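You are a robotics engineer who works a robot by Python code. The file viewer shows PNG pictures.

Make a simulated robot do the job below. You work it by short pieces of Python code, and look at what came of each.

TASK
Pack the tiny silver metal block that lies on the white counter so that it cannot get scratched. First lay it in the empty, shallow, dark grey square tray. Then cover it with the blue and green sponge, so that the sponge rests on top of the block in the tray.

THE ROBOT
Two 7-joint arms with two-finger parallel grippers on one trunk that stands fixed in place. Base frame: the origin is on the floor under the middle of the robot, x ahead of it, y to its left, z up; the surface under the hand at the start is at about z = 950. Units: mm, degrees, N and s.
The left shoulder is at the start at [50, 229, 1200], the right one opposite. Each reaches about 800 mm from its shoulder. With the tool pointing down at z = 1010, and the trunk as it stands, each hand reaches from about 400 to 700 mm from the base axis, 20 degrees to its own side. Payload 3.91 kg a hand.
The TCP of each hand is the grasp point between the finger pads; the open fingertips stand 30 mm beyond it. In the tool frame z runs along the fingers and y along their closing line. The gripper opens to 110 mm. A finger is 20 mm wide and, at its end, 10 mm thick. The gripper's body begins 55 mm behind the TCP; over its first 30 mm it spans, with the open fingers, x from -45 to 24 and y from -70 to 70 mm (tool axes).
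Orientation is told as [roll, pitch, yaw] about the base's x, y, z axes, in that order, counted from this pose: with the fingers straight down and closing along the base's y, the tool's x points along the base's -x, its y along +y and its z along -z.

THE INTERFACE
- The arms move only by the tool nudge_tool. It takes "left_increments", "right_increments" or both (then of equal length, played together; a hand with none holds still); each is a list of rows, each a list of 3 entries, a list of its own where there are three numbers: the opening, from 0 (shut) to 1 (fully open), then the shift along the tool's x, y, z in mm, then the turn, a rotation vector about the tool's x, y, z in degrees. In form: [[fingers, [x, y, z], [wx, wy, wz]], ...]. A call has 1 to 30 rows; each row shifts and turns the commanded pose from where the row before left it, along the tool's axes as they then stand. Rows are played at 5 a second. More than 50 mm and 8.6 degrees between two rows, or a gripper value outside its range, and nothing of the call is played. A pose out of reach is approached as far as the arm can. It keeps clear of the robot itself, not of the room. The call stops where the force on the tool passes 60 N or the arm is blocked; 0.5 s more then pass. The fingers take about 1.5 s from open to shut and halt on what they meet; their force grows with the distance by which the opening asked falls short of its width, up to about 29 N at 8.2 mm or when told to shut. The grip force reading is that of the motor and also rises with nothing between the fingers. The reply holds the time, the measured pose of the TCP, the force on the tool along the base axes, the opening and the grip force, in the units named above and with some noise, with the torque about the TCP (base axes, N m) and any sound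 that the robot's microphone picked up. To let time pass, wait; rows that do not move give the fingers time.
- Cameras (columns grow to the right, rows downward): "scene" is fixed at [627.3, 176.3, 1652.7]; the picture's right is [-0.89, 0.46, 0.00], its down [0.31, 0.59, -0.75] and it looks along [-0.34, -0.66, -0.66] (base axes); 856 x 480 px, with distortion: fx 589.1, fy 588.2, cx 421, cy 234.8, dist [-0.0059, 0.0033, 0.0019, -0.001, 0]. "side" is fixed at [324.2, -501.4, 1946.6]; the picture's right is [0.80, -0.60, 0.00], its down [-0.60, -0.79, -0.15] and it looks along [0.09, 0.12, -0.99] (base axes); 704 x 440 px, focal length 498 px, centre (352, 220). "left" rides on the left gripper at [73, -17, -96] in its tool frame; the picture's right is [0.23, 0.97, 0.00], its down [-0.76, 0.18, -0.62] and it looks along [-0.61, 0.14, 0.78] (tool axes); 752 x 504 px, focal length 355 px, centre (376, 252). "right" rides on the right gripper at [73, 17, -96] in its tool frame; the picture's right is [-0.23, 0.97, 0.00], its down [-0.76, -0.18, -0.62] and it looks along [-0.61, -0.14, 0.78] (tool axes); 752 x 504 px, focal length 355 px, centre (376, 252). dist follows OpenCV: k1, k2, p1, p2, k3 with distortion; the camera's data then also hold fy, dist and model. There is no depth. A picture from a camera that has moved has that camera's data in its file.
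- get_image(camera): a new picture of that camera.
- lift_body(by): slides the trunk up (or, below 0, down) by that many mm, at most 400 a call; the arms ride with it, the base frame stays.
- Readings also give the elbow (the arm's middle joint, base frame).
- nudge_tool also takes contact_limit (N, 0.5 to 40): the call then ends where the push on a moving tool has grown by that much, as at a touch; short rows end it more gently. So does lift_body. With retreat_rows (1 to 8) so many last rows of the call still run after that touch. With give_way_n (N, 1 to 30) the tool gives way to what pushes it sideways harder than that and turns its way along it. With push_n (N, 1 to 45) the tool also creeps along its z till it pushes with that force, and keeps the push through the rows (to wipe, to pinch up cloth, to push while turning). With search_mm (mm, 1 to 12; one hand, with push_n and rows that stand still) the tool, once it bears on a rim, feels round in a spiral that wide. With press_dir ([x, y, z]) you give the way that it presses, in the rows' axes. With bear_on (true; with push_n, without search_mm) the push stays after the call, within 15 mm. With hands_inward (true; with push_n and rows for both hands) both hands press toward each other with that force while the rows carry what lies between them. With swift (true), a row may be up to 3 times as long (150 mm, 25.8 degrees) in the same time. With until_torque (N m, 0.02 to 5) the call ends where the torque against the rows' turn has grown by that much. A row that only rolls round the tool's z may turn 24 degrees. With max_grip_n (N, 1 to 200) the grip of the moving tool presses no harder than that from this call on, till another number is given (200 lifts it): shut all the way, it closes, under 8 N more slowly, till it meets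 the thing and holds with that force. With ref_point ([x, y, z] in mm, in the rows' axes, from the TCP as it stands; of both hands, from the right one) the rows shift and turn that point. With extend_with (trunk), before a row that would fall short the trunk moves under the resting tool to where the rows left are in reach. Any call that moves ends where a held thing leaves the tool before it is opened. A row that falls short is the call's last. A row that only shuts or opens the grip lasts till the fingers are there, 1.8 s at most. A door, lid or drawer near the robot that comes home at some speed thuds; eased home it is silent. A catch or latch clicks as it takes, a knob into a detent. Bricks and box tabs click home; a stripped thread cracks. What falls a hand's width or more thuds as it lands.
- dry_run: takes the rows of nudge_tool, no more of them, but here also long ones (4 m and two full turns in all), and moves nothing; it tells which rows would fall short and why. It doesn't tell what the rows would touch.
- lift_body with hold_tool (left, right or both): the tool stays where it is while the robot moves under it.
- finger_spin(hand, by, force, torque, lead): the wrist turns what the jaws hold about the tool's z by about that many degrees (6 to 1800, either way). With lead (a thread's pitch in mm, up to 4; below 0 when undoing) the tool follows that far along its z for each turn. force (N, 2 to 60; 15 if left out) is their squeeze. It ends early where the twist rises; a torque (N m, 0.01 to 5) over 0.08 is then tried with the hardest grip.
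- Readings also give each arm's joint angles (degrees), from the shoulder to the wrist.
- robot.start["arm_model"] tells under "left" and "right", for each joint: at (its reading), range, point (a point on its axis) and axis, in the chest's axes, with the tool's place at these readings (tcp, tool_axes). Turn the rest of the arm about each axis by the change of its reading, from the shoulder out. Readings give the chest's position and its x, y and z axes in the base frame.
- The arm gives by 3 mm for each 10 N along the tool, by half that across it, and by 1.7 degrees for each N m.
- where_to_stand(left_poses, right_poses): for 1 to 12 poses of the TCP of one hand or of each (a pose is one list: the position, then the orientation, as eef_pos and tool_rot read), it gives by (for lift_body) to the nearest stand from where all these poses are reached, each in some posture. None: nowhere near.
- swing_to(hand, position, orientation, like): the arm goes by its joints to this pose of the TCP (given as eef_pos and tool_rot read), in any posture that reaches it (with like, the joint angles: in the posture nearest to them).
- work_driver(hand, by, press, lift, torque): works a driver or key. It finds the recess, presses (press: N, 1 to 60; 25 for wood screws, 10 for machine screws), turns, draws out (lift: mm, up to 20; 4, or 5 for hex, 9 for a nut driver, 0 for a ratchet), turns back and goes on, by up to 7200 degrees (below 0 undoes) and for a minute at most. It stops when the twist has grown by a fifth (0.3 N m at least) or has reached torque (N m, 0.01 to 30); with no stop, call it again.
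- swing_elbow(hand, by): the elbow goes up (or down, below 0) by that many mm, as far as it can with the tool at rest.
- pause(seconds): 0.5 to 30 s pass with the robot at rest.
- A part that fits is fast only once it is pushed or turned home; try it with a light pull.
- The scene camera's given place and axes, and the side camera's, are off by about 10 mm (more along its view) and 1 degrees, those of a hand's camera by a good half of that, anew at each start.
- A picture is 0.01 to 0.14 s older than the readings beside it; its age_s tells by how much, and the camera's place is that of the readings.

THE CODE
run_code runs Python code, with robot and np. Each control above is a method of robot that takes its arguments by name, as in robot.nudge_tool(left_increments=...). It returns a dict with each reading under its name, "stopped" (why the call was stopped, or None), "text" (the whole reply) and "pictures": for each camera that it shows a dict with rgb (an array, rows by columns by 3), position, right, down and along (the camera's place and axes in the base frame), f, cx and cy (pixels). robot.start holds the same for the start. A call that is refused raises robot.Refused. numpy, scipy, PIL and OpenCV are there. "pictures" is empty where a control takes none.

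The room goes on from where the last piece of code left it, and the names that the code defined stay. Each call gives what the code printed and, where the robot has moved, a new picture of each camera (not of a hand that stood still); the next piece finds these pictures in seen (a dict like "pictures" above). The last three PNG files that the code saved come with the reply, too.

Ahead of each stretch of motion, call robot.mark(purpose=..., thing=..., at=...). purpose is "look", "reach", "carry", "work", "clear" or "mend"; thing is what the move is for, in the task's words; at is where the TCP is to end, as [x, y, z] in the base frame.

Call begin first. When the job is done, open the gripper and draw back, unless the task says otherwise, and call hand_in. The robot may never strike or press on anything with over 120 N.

Request:
begin()

```text
The code runs in /workdir/runs/start0.
time: 0.0
left_eef_pos: [351.1, -41.9, 1239.5]
left_tool_rot: [-0.1, 0.0, 0.1]
left_force: [0.1, 0.0, -0.3]
left_wrist_torque: [-0.03, 0.02, 0.0]
left_grip_width: 110.1
left_grasp_force: 0.1
left_joint angles: [124.5, 7.8, -86.6, 88.6, -55.8, 98.0, -95.6]
left_elbow: [305.2, 251.2, 1379.4]
right_eef_pos: [348.0, -428.2, 1171.0]
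right_tool_rot: [0.0, 0.0, 0.1]
right_force: [-1.5, 0.2, 0.5]
right_wrist_torque: [0.0, -0.01, 0.01]
right_grip_width: 110.0
right_grasp_force: 0.1
right_joint angles: [2.7, 111.5, 11.6, 107.5, -65.1, 96.4, -159.5]
right_elbow: [63.7, -514.4, 1316.9]
trunk travel left (down, up): [-420.0, 83.0]
chest position: [-0.8, -0.3, 1199.9]
chest axes: [[1.0, 0.0, 0.0], [0.0, 1.0, 0.0], [0.0, 0.0, 1.0]]
at 0 s; pictures: scene, right, left, side
```

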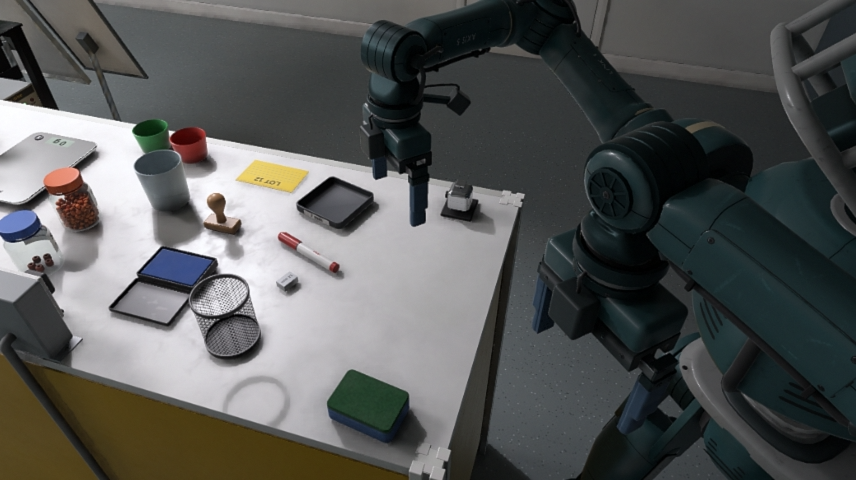

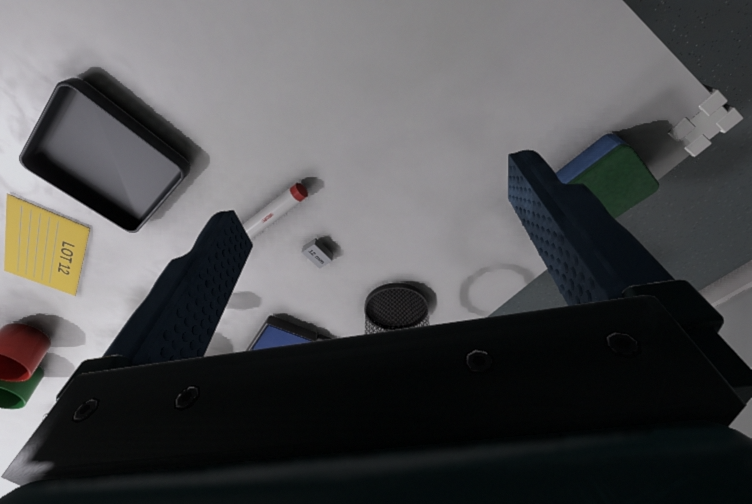

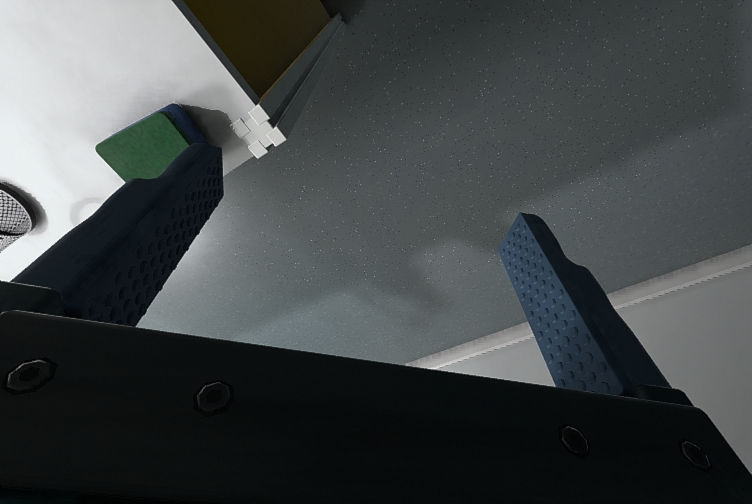

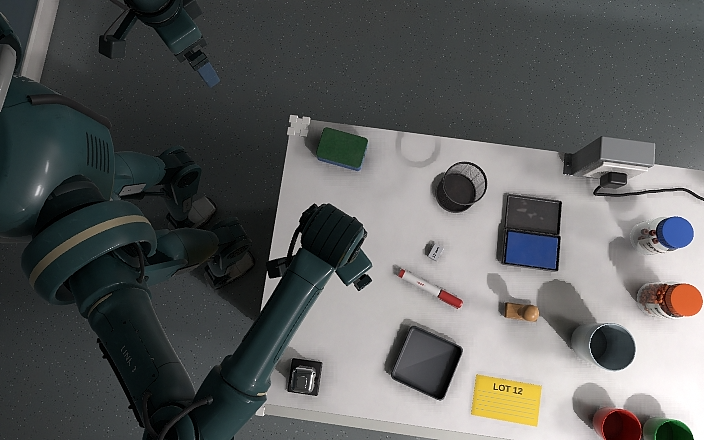

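```python
import cv2
from PIL import Image
S=robot.start
print([k for k in S.keys()])
P=S['pictures']
for k,p in P.items():
    print(k,{a:(np.round(b,4).tolist() if a not in('rgb','model') else None) for a,b in p.items()})
print(S['arm_model'])
def crop(p,x0,y0,x1,y1,s,name):
    im=Image.fromarray(p['rgb'][y0:y1,x0:x1]).resize(((x1-x0)*s,(y1-y0)*s),Image.BICUBIC); im.save(name)
crop(P['scene'],230,150,500,320,4,'a.png')
crop(P['side'],270,110,550,420,3,'b.png')
crop(P['right'],0,50,360,290,3,'c.png')
```

```text
['stopped', 'text', 'time', 'left_eef_pos', 'left_tool_rot', 'left_force', 'left_wrist_torque', 'left_grip_width', 'left_grasp_force', 'left_joint angles', 'left_elbow', 'right_eef_pos', 'right_tool_rot', 'right_force', 'right_wrist_torque', 'right_grip_width', 'right_grasp_force', 'right_joint angles', 'right_elbow', 'trunk travel left (down, up)', 'chest position', 'chest axes', 'pictures', 'arm_model']
scene {'position': [627.3, 176.3, 1652.7], 'right': [-0.8882, 0.4595, 0.0], 'down': [0.3055, 0.5905, -0.747], 'along': [-0.3432, -0.6635, -0.6648], 'f': 589.1, 'cx': 421.0, 'cy': 234.8, 'fy': 588.2, 'dist': [-0.0059, 0.0033, 0.0019, -0.001, 0.0], 'model': None, 'age_s': 0.072, 'rgb': None}
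right {'position': [276.8, -413.1, 1265.9], 'right': [0.2282, 0.9736, -0.0002], 'down': [0.7613, -0.1783, 0.6234], 'along': [0.6069, -0.1425, -0.7819], 'f': 355.2, 'cx': 376.0, 'cy': 252.0, 'age_s': 0.091, 'rgb': None}
left {'position': [277.0, -59.4, 1335.7], 'right': [-0.2277, 0.9737, -0.0014], 'down': [0.762, 0.1791, 0.6222], 'along': [0.6061, 0.1406, -0.7828], 'f': 355.2, 'cx': 376.0, 'cy': 252.0, 'age_s': 0.079, 'rgb': None}
side {'position': [324.2, -501.4, 1946.6], 'right': [0.7966, -0.6045, 0.0], 'down': [-0.5976, -0.7874, -0.1509], 'along': [0.0912, 0.1202, -0.9885], 'f': 497.8, 'cx': 352.0, 'cy': 220.0, 'age_s': 0.068, 'rgb': None}
{'left': {'at': [124.49, 7.81, -86.56, 88.64, -55.75, 97.97, -95.55], 'range': [[-66.0, 170.0], [-23.0, 147.0], [-147.0, 147.0], [2.0, 144.0], [-164.0, 164.0], [-115.0, 115.0], [-172.0, 172.0]], 'point': [[50.0, 164.6, 0.0], [50.0, 229.0, 0.0], [125.9, 241.6, 52.2], [304.7, 251.3, 176.4], [330.3, 159.9, 201.0], [350.1, -41.1, 229.5], [350.2, -41.2, 174.5]], 'axis': [[0.0, -1.0, 0.0], [-0.5663, 0.0, 0.8242], [-0.8166, -0.1358, -0.561], [0.572, -0.0595, -0.8181], [-0.0972, 0.9854, -0.1396], [0.9952, 0.0982, 0.0007], [-0.0008, 0.0009, 1.0]], 'slides': [False, False, False, False, False, False, False], 'tcp': [350.3, -41.3, 39.5], 'tool_axes': [[-1.0, -0.0015, -0.0008], [-0.0015, 1.0, -0.0009], [0.0008, -0.0009, -1.0]]}, 'right': {'at': [2.73, 111.48, 11.57, 107.49, -65.05, 96.44, -159.45], 'range': [[-66.0, 170.0], [-23.0, 147.0], [-147.0, 147.0], [2.0, 144.0], [-164.0, 164.0], [-115.0, 115.0], [-172.0, 172.0]], 'point': [[50.0, -164.6, 0.0], [50.0, -229.0, 0.0], [48.4, -315.5, 34.0], [64.0, -516.0, 118.0], [158.8, -499.7, 137.2], [348.5, -428.4, 160.2], [348.5, -428.4, 105.2]], 'axis': [[0.0, -1.0, 0.0], [-0.9989, 0.0, -0.0477], [-0.0175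, -0.9306, 0.3657], [-0.2438, 0.3587, 0.9011], [0.9301, 0.3496, 0.1124], [-0.3519, 0.936, 0.0003], [0.0002, 0.0004, -1.0]], 'slides': [False, False, False, False, False, False, False], 'tcp': [348.5, -428.4, -29.8], 'tool_axes': [[-1.0, -0.0009, -0.0002], [-0.0009, 1.0, 0.0004], [0.0002, 0.0004, -1.0]]}}
at 0 s; pictures: a.png, b.png, c.png
```

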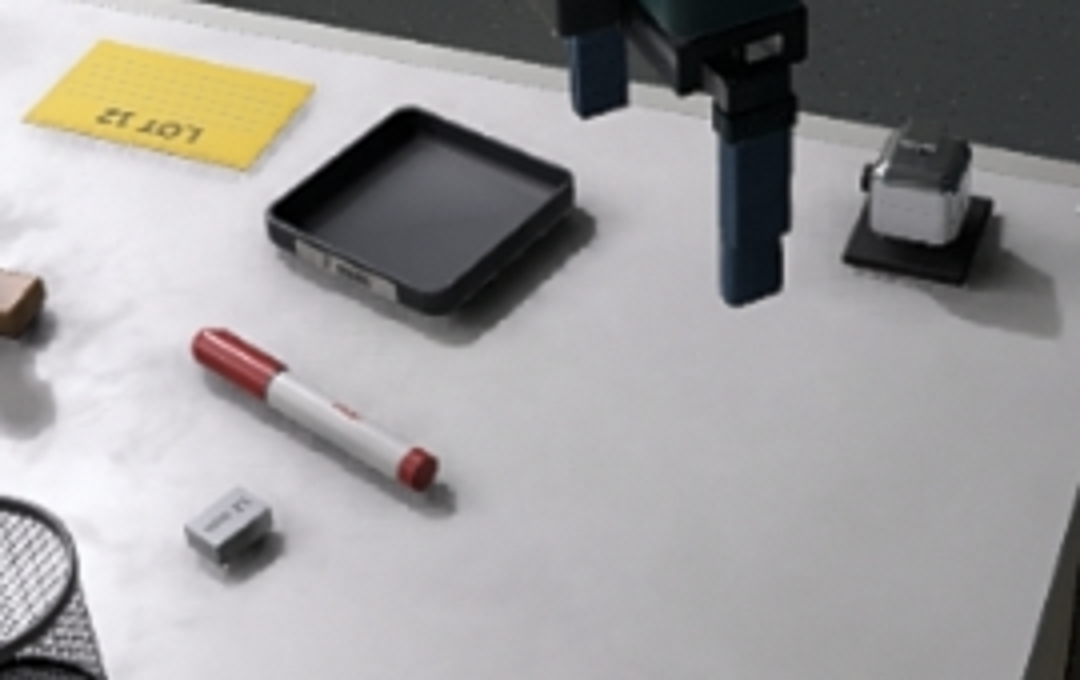

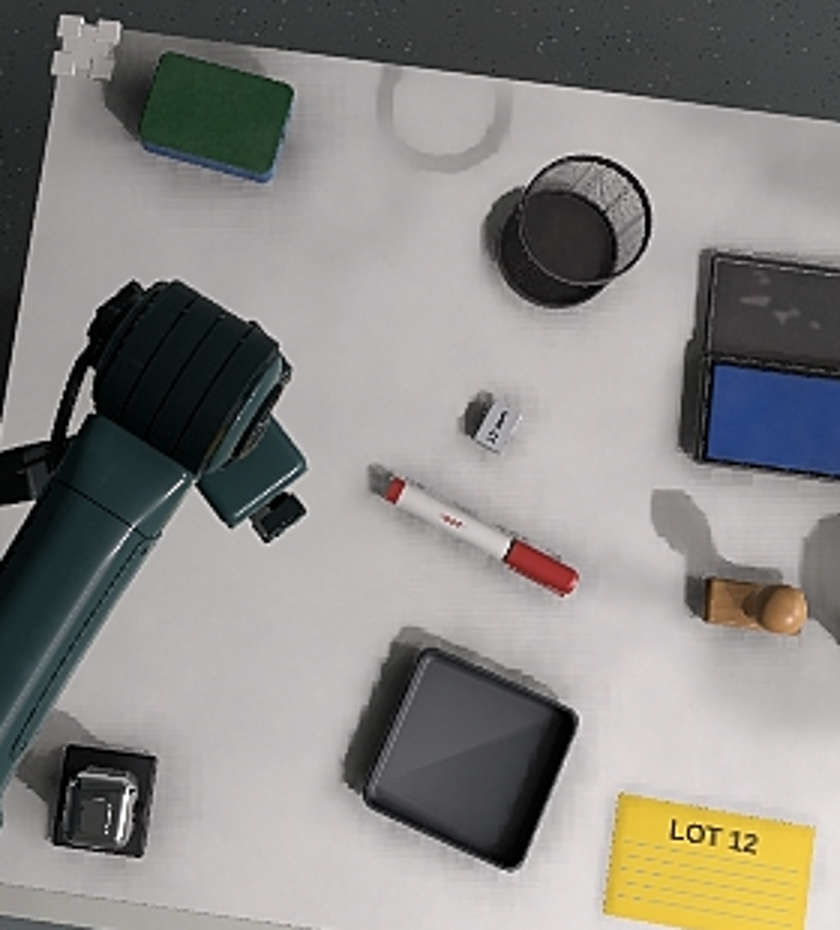

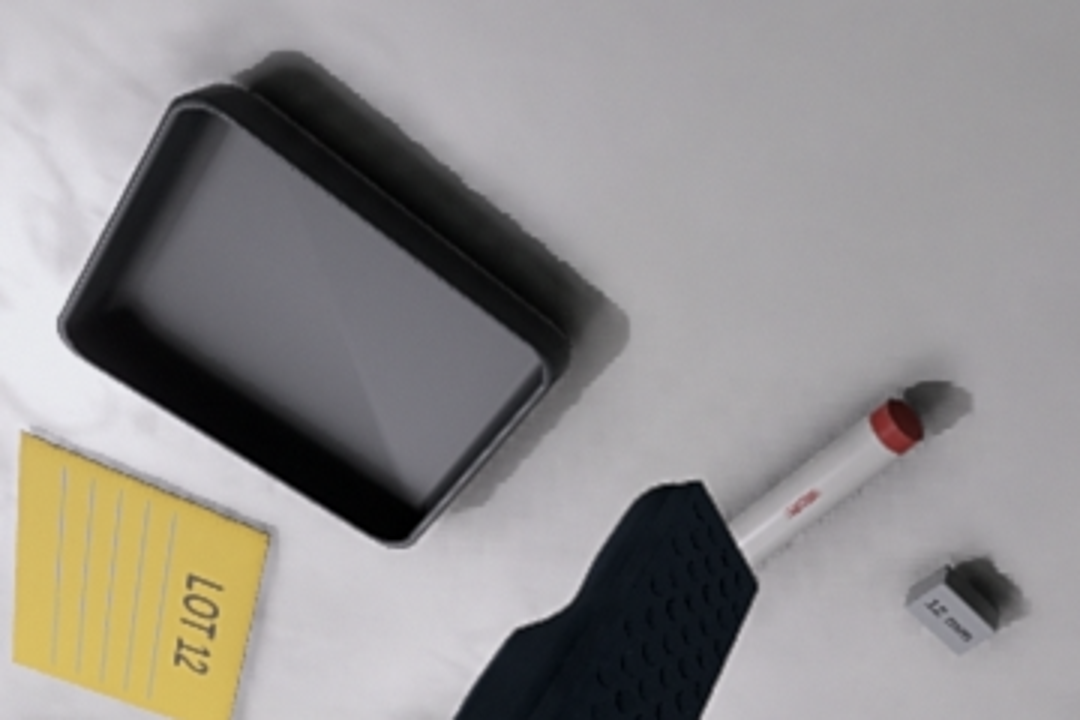

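```python
def crop(p,x0,y0,x1,y1,s,name=None):
    im=Image.fromarray(p['rgb'][y0:y1,x0:x1]).resize(((x1-x0)*s,(y1-y0)*s),Image.BICUBIC)
    if name: im.save(name)
    return im
def cat(ims,name):
    W=sum(i.width for i in ims);H=max(i.height for i in ims)
    o=Image.new('RGB',(W,H));x=0
    for i in ims: o.paste(i,(x,0));x+=i.width
    o.save(name)
cat([crop(P['scene'],268,262,308,302,12),crop(P['side'],415,230,455,270,12),crop(P['right'],297,232,337,272,12)],'a.png')
cat([crop(P['scene'],320,360,420,450,6),crop(P['side'],305,115,380,190,8)],'b.png')
cat([crop(P['right'],550,120,680,230,5),crop(P['left'],85,90,215,200,5)],'c.png')
```

```text
at 0 s; pictures: a.png, b.png, c.png
```

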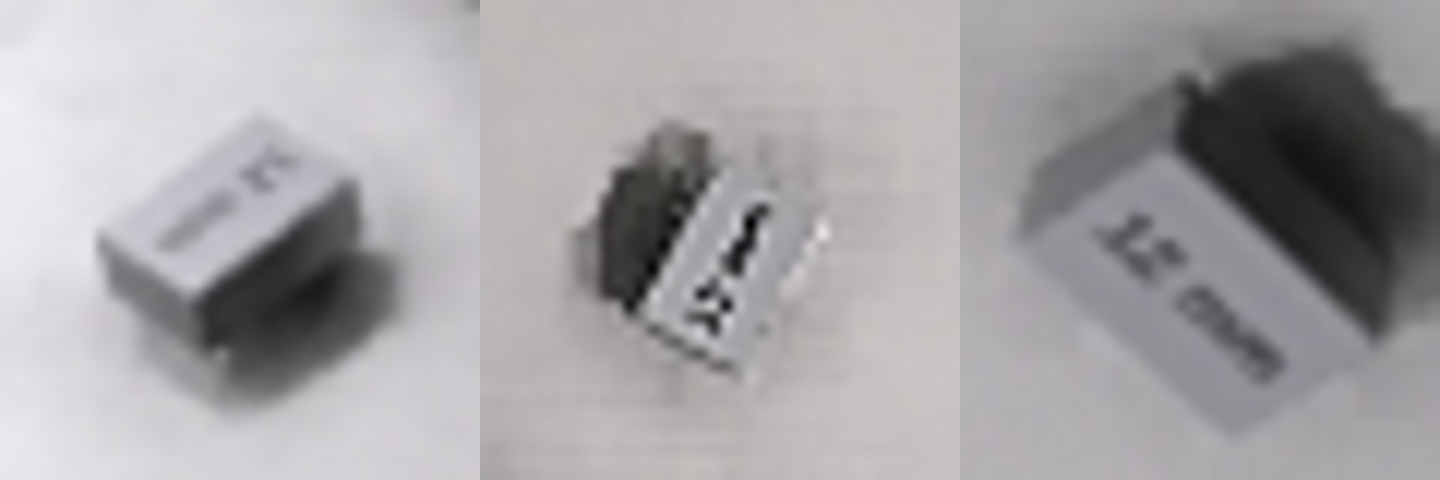

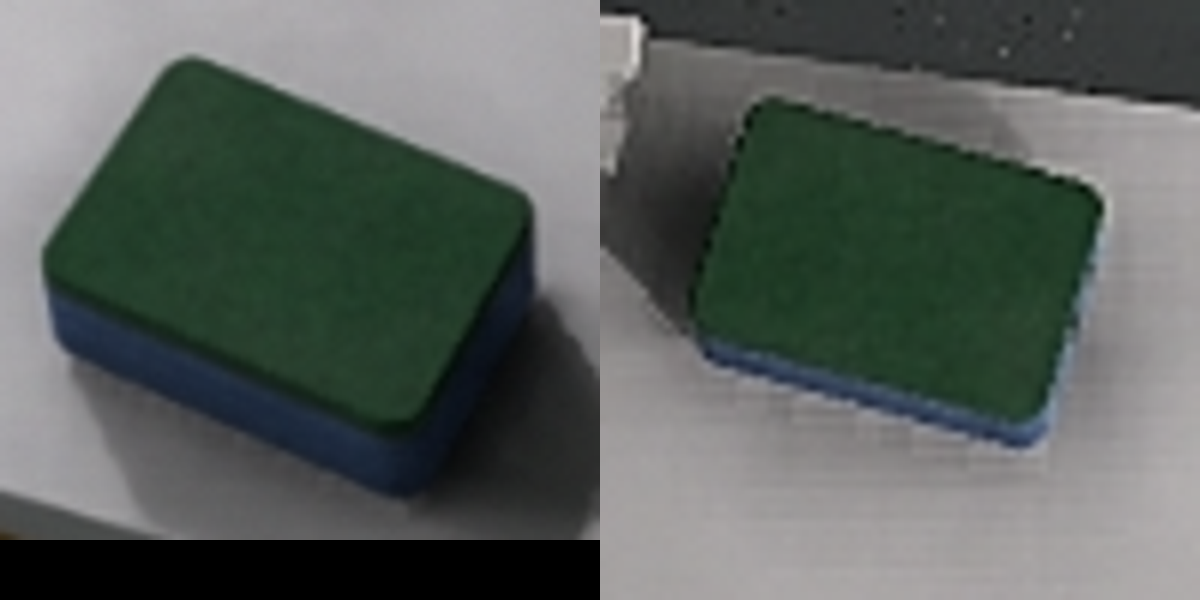

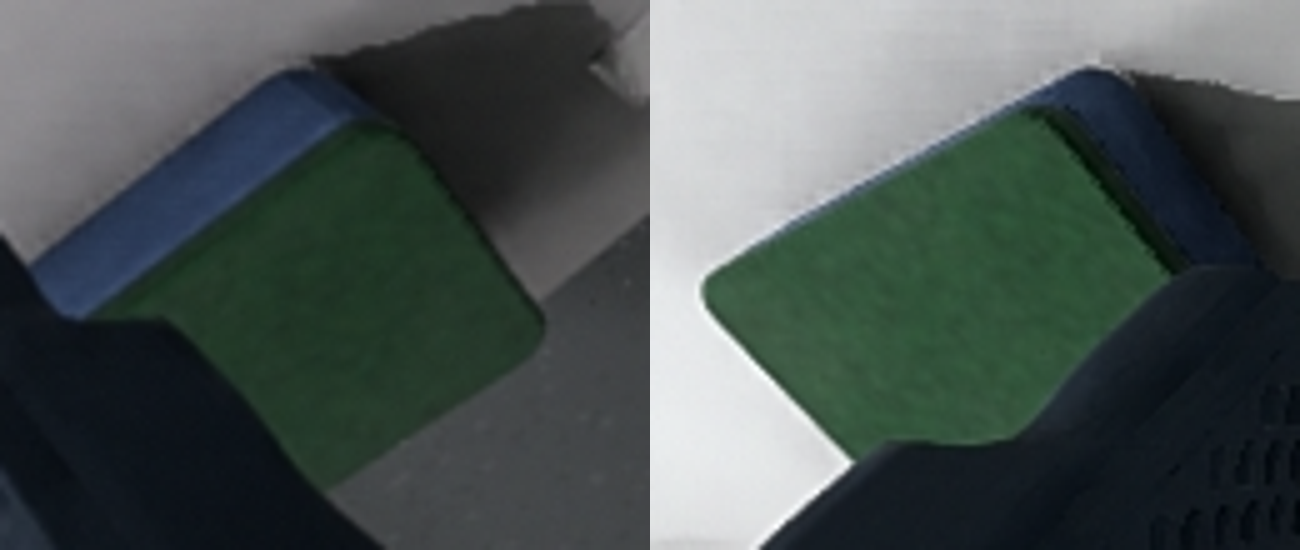

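```python
def ray(p,u,v):
    # u,v in continuous pixel coordinates (pixel edge = integer)
    fy=p.get('fy',p['f'])
    if p.get('dist') is not None:
        K=np.array([[p['f'],0,p['cx']],[0,fy,p['cy']],[0,0,1.]])
        x,y=cv2.undistortPoints(np.array([[[u,v]]],float),K,np.array(p['dist'],float))[0,0]
    else:
        x=(u-p['cx'])/p['f'];y=(v-p['cy'])/fy
    d=np.array(p['along'])+x*np.array(p['right'])+y*np.array(p['down'])
    return np.array(p['position'],float),d/np.linalg.norm(d)
def onz(p,u,v,z):
    o,d=ray(p,u,v);return o+d*(z-o[2])/d[2]
def tri(obs):
    A=np.zeros((3,3));b=np.zeros(3);R=[]
    for p,u,v in obs:
        o,d=ray(p,u,v);M=np.eye(3)-np.outer(d,d);A+=M;b+=M@o;R.append((o,M))
    X=np.linalg.solve(A,b);return X,[round(float(np.linalg.norm(M@(X-o))),1) for o,M in R]
def proj(p,X):
    d=np.array(X,float)-np.array(p['position']);z=d@np.array(p['along'])
    x=d@np.array(p['right'])/z;y=d@np.array(p['down'])/z
    if p.get('dist') is not None:
        k1,k2,p1,p2,k3=p['dist'];r2=x*x+y*y;k=1+k1*r2+k2*r2**2+k3*r2**3
        x,y=x*k+2*p1*x*y+p2*(r2+2*x*x),y*k+p1*(r2+2*y*y)+2*p2*x*y
    return np.array([p['cx']+p['f']*x,p['cy']+p.get('fy',p['f'])*y])
np.set_printoptions(precision=1,suppress=True)
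sc=lambda x,y:(268+x/12,262+y/12)
sd=lambda x,y:(415+(x-480)/12,230+y/12)
rr=lambda x,y:(297+(x-960)/12,232+y/12)
OBS={
 'bA':{'scene':sc(357,175),'side':sd(638,315),'right':rr(1168,150)},
 'bB':{'scene':sc(195,298),'side':sd(725,165),'right':rr(1375,345)},
 'bC':{'scene':sc(97,232),'side':sd(825,215),'right':rr(1235,440)},
 'bD':{'scene':sc(260,113),'side':sd(742,372),'right':rr(1020,245)},
 'card1':{'scene':(230+315/4,150+85/4),'side':(270+604/3,110+912/3),'right':(22/3,50+431/3)},
 'card2':{'scene':(230+247/4,150+170/4),'side':(270+620/3,110+793/3),'right':(270/3,50+533/3)},
 'card3':{'scene':(230+23/4,150+122/4),'side':(270+815/3,110+826/3),'right':(77,295)},
 'card4':{'scene':(230+101/4,150+40/4),'side':(537.5,426),'right':(14/3,50+661/3)},
 'tA':{'scene':(230+574/4,150+177/4),'side':(270+364/3,110+797/3),'right':(180/3,50+100/3)},
 'tB':{'scene':(230+435/4,150+295/4),'side':(270+427/3,110+649/3),'right':(553/3,50+372/3)},
 'tC':{'scene':(230+267/4,150+213/4),'side':(270+578/3,110+714/3),'right':(400/3,50+547/3)},
 'tD':{'scene':(230+410/4,150+106/4),'side':(270+515/3,110+870/3),'right':(59/3,50+328/3)},
 'sA':{'scene':(320+187/6,360+57/6),'side':(305+(1035-600)/8,115+422/8),'left':(85+(703-650)/5,90+292/5)},
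 'sB':{'scene':(320+530/6,360+200/6),'side':(305+(695-600)/8,115+325/8),'left':(85+(1035-650)/5,90+112/5),'right':(550+385/5,120+135/5)},
 'sC':{'scene':(320+400/6,360+425/6),'side':(305+(760-600)/8,115+98/8),'right':(550+545/5,120+330/5)},
 'sD':{'scene':(320+45/6,360+265/6),'side':(305+(1103-600)/8,115+193/8)},
}
for k,o in OBS.items():
    X,e=tri([(P[c],*uv) for c,uv in o.items()])
    z={'b':962,'c':950,'t':968,'s':980}[k[0]]
    print(k,X,e,{c:onz(P[c],*uv,z)[:2].round(1).tolist() for c,uv in o.items()})
```

```text
bA [ 494.3 -532.1  948.3] [2.9, 1.3, 4.0] {'scene': [496.6, -514.3], 'side': [491.2, -530.6], 'right': [487.5, -530.7]}
bB [ 521.6 -520.9  947.5] [3.3, 0.9, 4.0] {'scene': [523.2, -502.3], 'side': [518.2, -519.9], 'right': [513.5, -519.6]}
bC [ 529.6 -537.7  948.6] [2.9, 1.1, 3.8] {'scene': [531.2, -520.2], 'side': [526.2, -536.3], 'right': [521.7, -536.1]}
bD [ 502.2 -549.9  948.1] [2.7, 1.2, 3.7] {'scene': [504.6, -531.9], 'side': [499.0, -548.3], 'right': [494.8, -547.5]}
card1 [ 370.7 -822.9  938.8] [3.5, 2.5, 5.4] {'scene': [378.2, -804.3], 'side': [371.1, -816.9], 'right': [364.4, -814.6]}
card2 [ 426.  -771.8  937.5] [2.6, 2.2, 4.5] {'scene': [431.4, -751.6], 'side': [425.7, -766.4], 'right': [419.0, -763.4]}
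card3 [ 514.3 -865.2  936.4] [3.0, 2.4, 5.0] {'scene': [518.6, -841.3], 'side': [512.5, -858.0], 'right': [503.6, -853.1]}
card4 [ 458.  -917.8  937.4] [3.6, 2.8, 6.1] {'scene': [464.2, -894.5], 'side': [457.7, -910.0], 'right': [448.6, -906.0]}
tA [ 291.9 -670.1  957.3] [4.3, 2.8, 6.6] {'scene': [300.6, -651.3], 'side': [293.3, -665.6], 'right': [288.5, -668.5]}
tB [ 383.7 -621.5  953.5] [2.9, 2.4, 4.4] {'scene': [390.6, -601.0], 'side': [381.8, -617.7], 'right': [379.5, -617.0]}
tC [ 433.6 -712.4  954.6] [2.2, 2.2, 4.1] {'scene': [438.4, -692.0], 'side': [433.4, -707.8], 'right': [426.0, -704.2]}
tD [ 340.  -764.   952.6] [2.7, 2.8, 5.2] {'scene': [349.0, -740.7], 'side': [341.7, -757.9], 'right': [333.4, -751.5]}
sA [ 489.2 -307.6  971.4] [7.1, 1.3, 7.6] {'scene': [491.9, -292.9], 'side': [488.9, -308.7], 'left': [485.1, -310.6]}
sB [ 436.5 -234.8  974. ] [6.8, 1.0, 7.1, 4.0] {'scene': [439.3, -223.3], 'side': [436.2, -237.4], 'left': [430.8, -238.4], 'right': [437.5, -236.1]}
sC [ 486.8 -194.8  970.4] [2.5, 2.0, 2.4] {'scene': [487.4, -187.3], 'side': [484.6, -199.8], 'right': [482.9, -200.9]}
sD [ 539.7 -267.6  965. ] [2.2, 2.2] {'scene': [539.6, -257.0], 'side': [538.5, -271.9]}
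at 0 s; pictures: none, as the robot has not moved
```

```python
from scipy.spatial.transform import Rotation as Rot, Slerp
R0=np.diag([-1.,1,-1])
def Rof(rpy): return Rot.from_euler('xyz',rpy,degrees=True).as_matrix()@R0
def rows_from(poses,p0,Rc):
    rows=[];p=np.array(p0,float);R=Rc.copy()
    for g,pos,Rn in poses:
        d=R.T@(np.array(pos,float)-p);w=Rot.from_matrix(R.T@Rn).as_rotvec(degrees=True)
        rows.append([float(g),[float(x) for x in d],[float(x) for x in w]]);p=np.array(pos,float);R=Rn
    return rows
p0=np.array(S['right_eef_pos']);Rs=Rof(S['right_tool_rot'])
for y1,y2 in [(22,28),(22,-62),(-68,-62)]:
    poses=[(0.5,[508,-533,1060],Rof([0,0,y1])),(0.5,[508,-533,975],Rof([0,0,y1])),(0.5,[508,-533,1040],Rof([0,0,y1])),(0.5,[361,-688,1040],Rof([0,0,y2])),(0.5,[361,-688,975],Rof([0,0,y2])),(0.5,[361,-688,1060],Rof([0,0,y2])),
       (0.5,[486,-253,1060],Rof([0,0,-53])),(0.5,[486,-253,980],Rof([0,0,-53])),(0.5,[486,-253,1060],Rof([0,0,-53])),(0.5,[361,-688,1060],Rof([0,0,-62])),(0.5,[361,-688,990],Rof([0,0,-62]))]
    print(y1,y2,robot.dry_run(right_increments=rows_from(poses,p0,Rs))['text'])
im=P['right']['rgb'].copy()
im=np.clip((im/255.)**0.5*255,0,255).astype(np.uint8)
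im=cv2.resize(im,None,fx=2,fy=2,interpolation=cv2.INTER_CUBIC)
for sy in(-1,1):
    for x in(-10,10):
        for z in (30,0,-30):
          for yy in (55,65):
            uv=proj(P['right'],p0+Rs@np.array([x,sy*yy,z]));cv2.circle(im,tuple((uv*2).astype(int)),3,(255,0,0) if yy==55 else (0,255,0),-1)
Image.fromarray(im).save('a.png')
for n,uv,z in [('cupbase',(455.5,192.5),945),('cuptop',(465.5,183),1040),('mk1',(399,273),953),('mk2',(462,305),953),('stamp',(522,312),960)]:
    print(n,onz(P['side'],*uv,z))
print(tri([(P['side'],465.5,183),(P['scene'],219.5,295.5)]))
```

```text
22 28 right hand would fall short: row 1, 2, 3, 4, 5, 6, 7 (row 1: joint 7 at its end (1 is at the shoulder); short by 140.0 mm and 14.0 degrees; another posture of the arm reaches the last pose; with extend_with the robot looks for a place from which the rows are in reach)
22 -62 right hand would fall short: row 1, 2, 3, 4 (row 1: joint 7 at its end (1 is at the shoulder); short by 140.0 mm and 14.0 degrees; another posture of the arm reaches the last pose; with extend_with the robot looks for a place from which the rows are in reach)
-68 -62 every row is in reach
cupbase [ 620.4 -462.6  945. ]
cuptop [ 618.5 -463.5 1040. ]
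mk1 [ 425.9 -521.9  953. ]
mk2 [ 486.  -646.2  953. ]
stamp [ 569.6 -726.4  960. ]
(array([ 621.2, -462.8, 1029.3]), [0.8, 0.8])
at 0 s; pictures: scene, side, a.png
```

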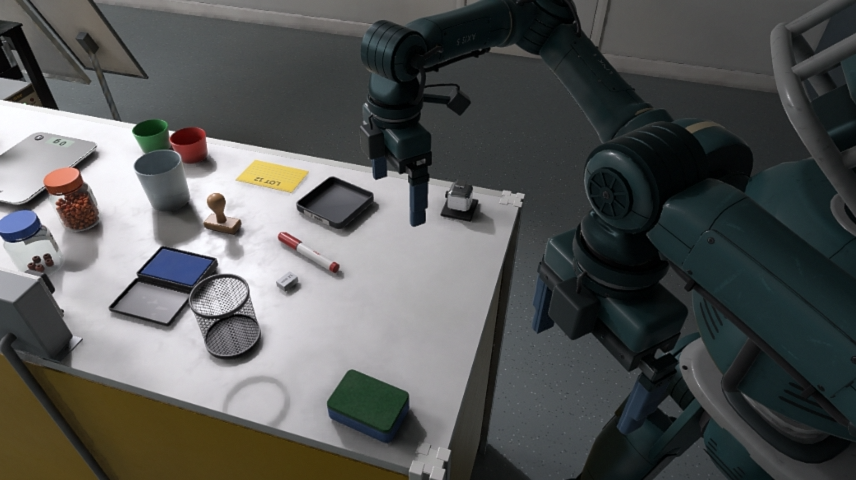

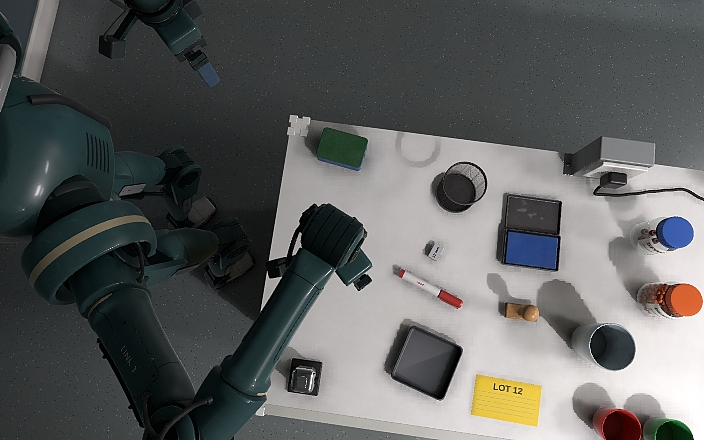

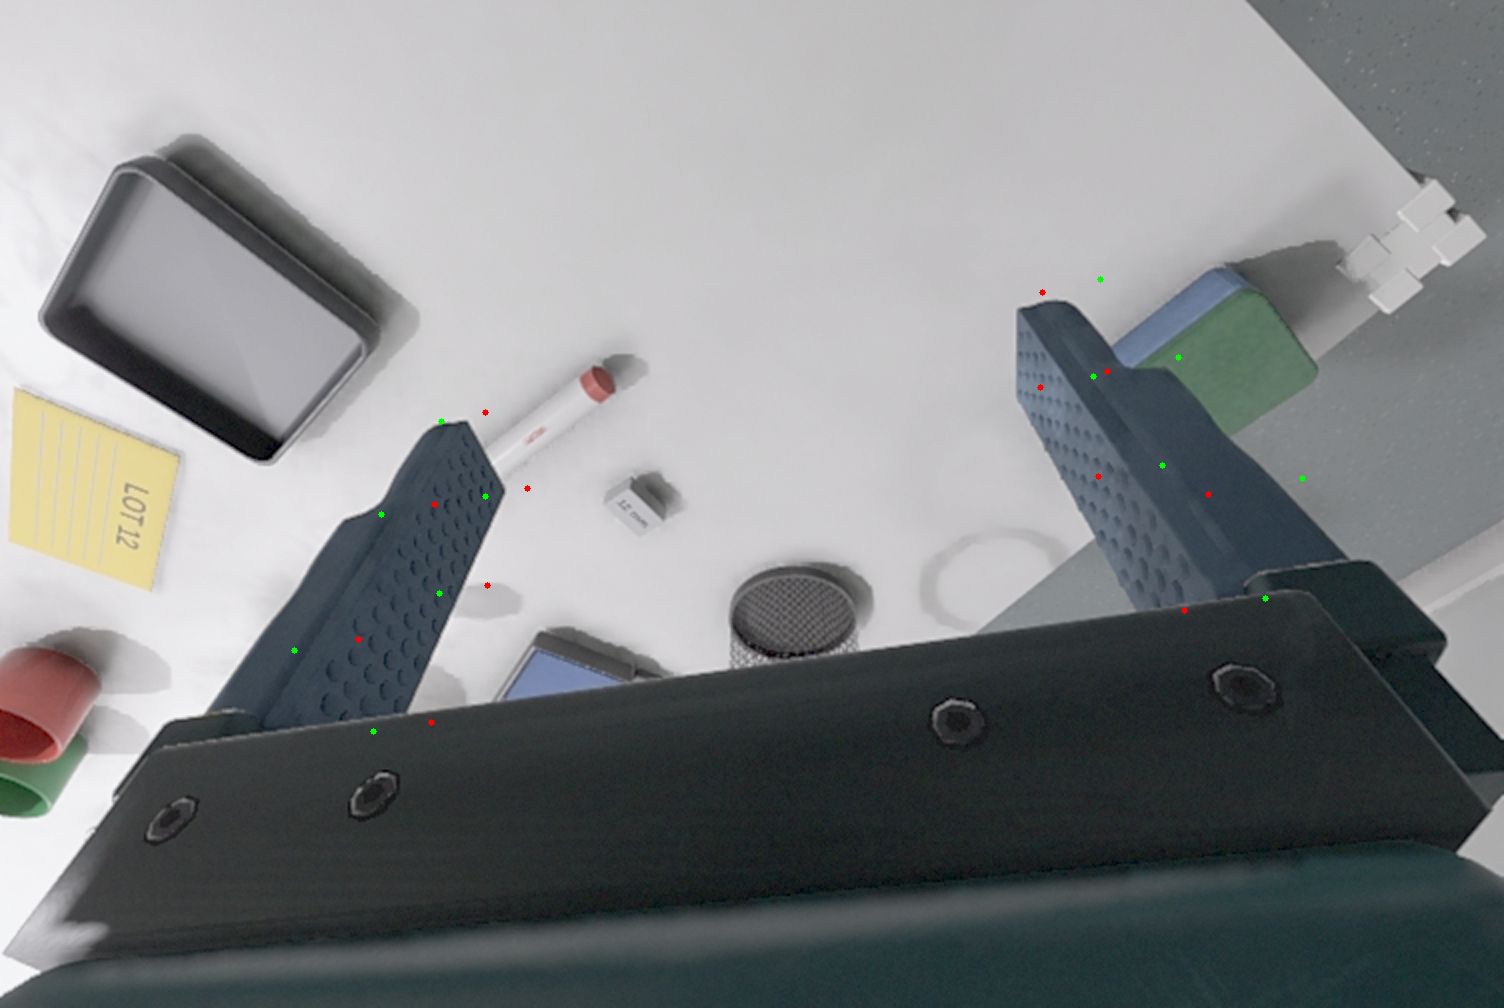

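```python
def path_rows(st,wps,g0,vmax=42,wmax=7.5,nmin=3,blend=25):
    # wps: list of (pos, yaw or rpy, grip). Rounded corners, eased ends.
    p0=np.array(st['right_eef_pos'],float);r0=np.array(st['right_tool_rot'],float)
    K=[np.r_[p0,r0,g0]]+[np.r_[np.array(p,float),([0,0,y] if np.isscalar(y) else y),g] for p,y,g in wps]
    K=np.array(K)
    L=[max(np.linalg.norm(b[:3]-a[:3]),np.linalg.norm(b[3:6]-a[3:6])*vmax/wmax,1e-3) for a,b in zip(K[:-1],K[1:])]
    pts=[K[0]]
    for i in range(1,len(K)-1):
        a=K[i]+(K[i-1]-K[i])*min(blend/L[i-1],.5);b=K[i]+(K[i+1]-K[i])*min(blend/L[i],.5)
        for t in np.linspace(0,1,12): pts.append((1-t)**2*a+2*t*(1-t)*K[i]+t*t*b)
    pts.append(K[-1]);pts=np.array(pts)
    d=np.diff(pts,axis=0);s=np.r_[0,np.cumsum(np.maximum(np.maximum(np.linalg.norm(d[:,:3],axis=1),np.linalg.norm(d[:,3:6],axis=1)*vmax/wmax),1e-6))]
    for n in range(nmin,31):
        w=np.array([min(1,(i+.7)/2.5,(n-i-.3)/2.5) for i in range(n)]);w=w/w.sum()*s[-1]
        if w.max()<=vmax:break
    ss=np.cumsum(w)
    Q=np.array([np.interp(ss,s,pts[:,j]) for j in range(7)]).T
    return rows_from([(np.clip(q[6],0,1),q[:3],Rof(q[3:6])) for q in Q],p0,Rof(r0))
def show(r):
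    print({k:r[k] for k in r if k.startswith('right') or k in('stopped','time','chest position')})
    for l in r['text'].split('\n'):
        if not l.startswith(('left','right','time','chest','trunk')): print(l)
tgt=[507,-531,1055]
rows=path_rows(S,[([490,-520,1100],-60,0.56),(tgt,-68,0.5)],1.0,blend=40)
print(len(rows),robot.dry_run(right_increments=rows)['text'])
robot.mark(purpose="reach",thing="tiny silver metal block",at=[507,-531,980])
r1=robot.nudge_tool(right_increments=rows);show(r1)
```

```text
12 every row is in reach
{'stopped': None, 'time': 3.0, 'right_eef_pos': [508.0, -531.9, 1055.2], 'right_tool_rot': [0.0, 0.0, -68.2], 'right_force': [0.0, -0.8, 0.6], 'right_wrist_torque': [0.0, 0.02, 0.01], 'right_grip_width': 53.8, 'right_grasp_force': 0.0, 'right_joint angles': [-51.8, 131.1, 20.6, 58.6, -48.0, 74.0, -123.6], 'right_elbow': [227.4, -460.5, 1314.4], "right joints allow a turn about the tool's z of": [310.0, -50.0], 'chest position': [-0.8, -0.3, 1199.9]}
at 3 s; pictures: scene, right, side
```

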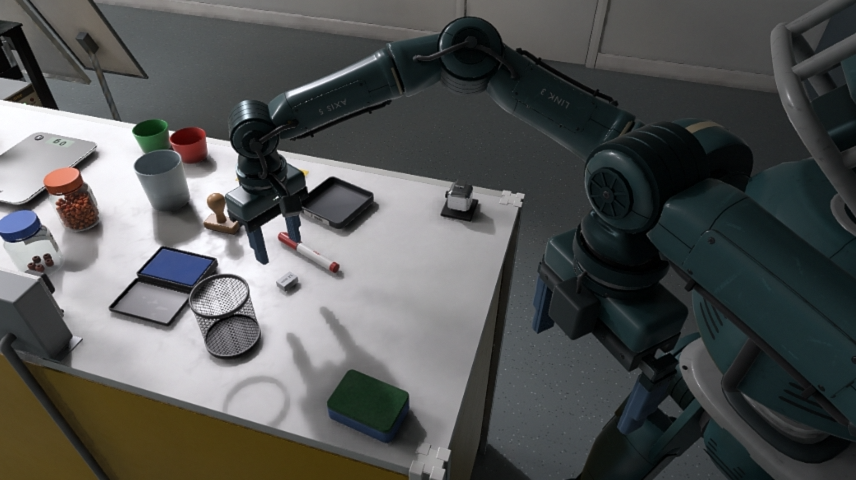

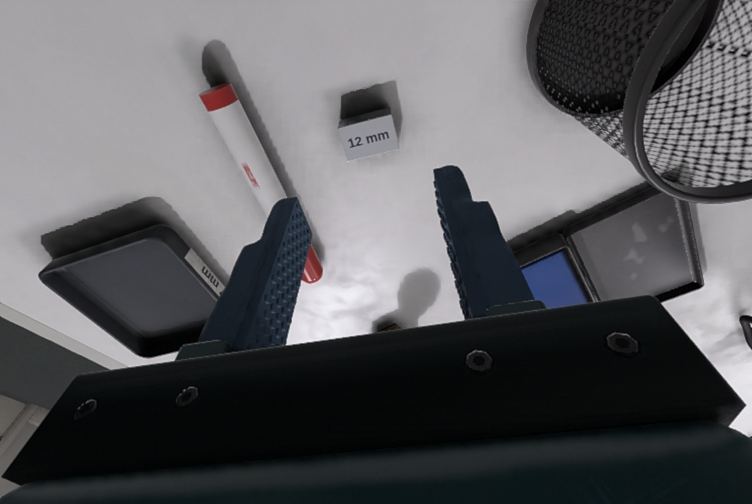

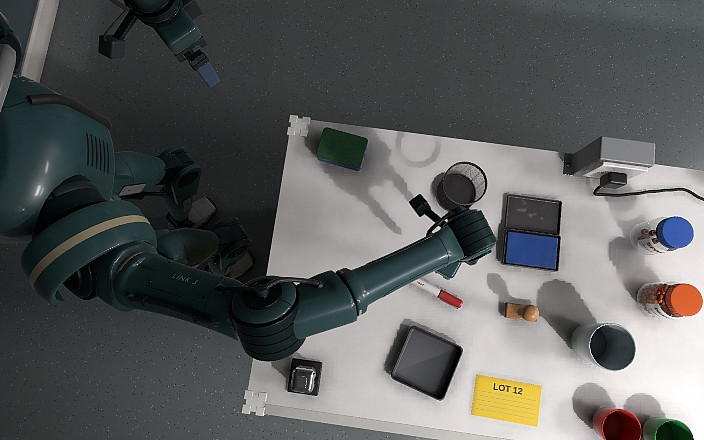

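```python
P1=dict(seen)
def gcrop(p,x0,y0,x1,y1,s,g=0.6):
    a=np.clip((p['rgb'][y0:y1,x0:x1]/255.)**g*255,0,255).astype(np.uint8)
    return Image.fromarray(a).resize(((x1-x0)*s,(y1-y0)*s),Image.BICUBIC)
cat([gcrop(P1['right'],330,95,410,175,6,1),gcrop(P1['right'],260,185,330,265,6,.45),gcrop(P1['right'],415,155,485,235,6,.45)],'a.png')
cat([gcrop(P['right'],195,195,275,275,6,.45),gcrop(P['right'],490,140,570,220,6,.45),gcrop(P1['scene'],235,200,315,280,6,.5)],'b.png')
gcrop(P1['right'],20,60,350,370,4,.6).save('c.png')
print({a:b for a,b in P1['right'].items() if a!='rgb'})
```

```text
{'position': array([ 498.6, -459.4, 1149.3]), 'right': array([ 1. ,  0.2, -0. ]), 'down': array([ 0.1, -0.8,  0.6]), 'along': array([ 0.1, -0.6, -0.8]), 'f': 355.2, 'cx': 376.0, 'cy': 252.0, 'age_s': 0.081}
at 3 s; pictures: a.png, b.png, c.png
```

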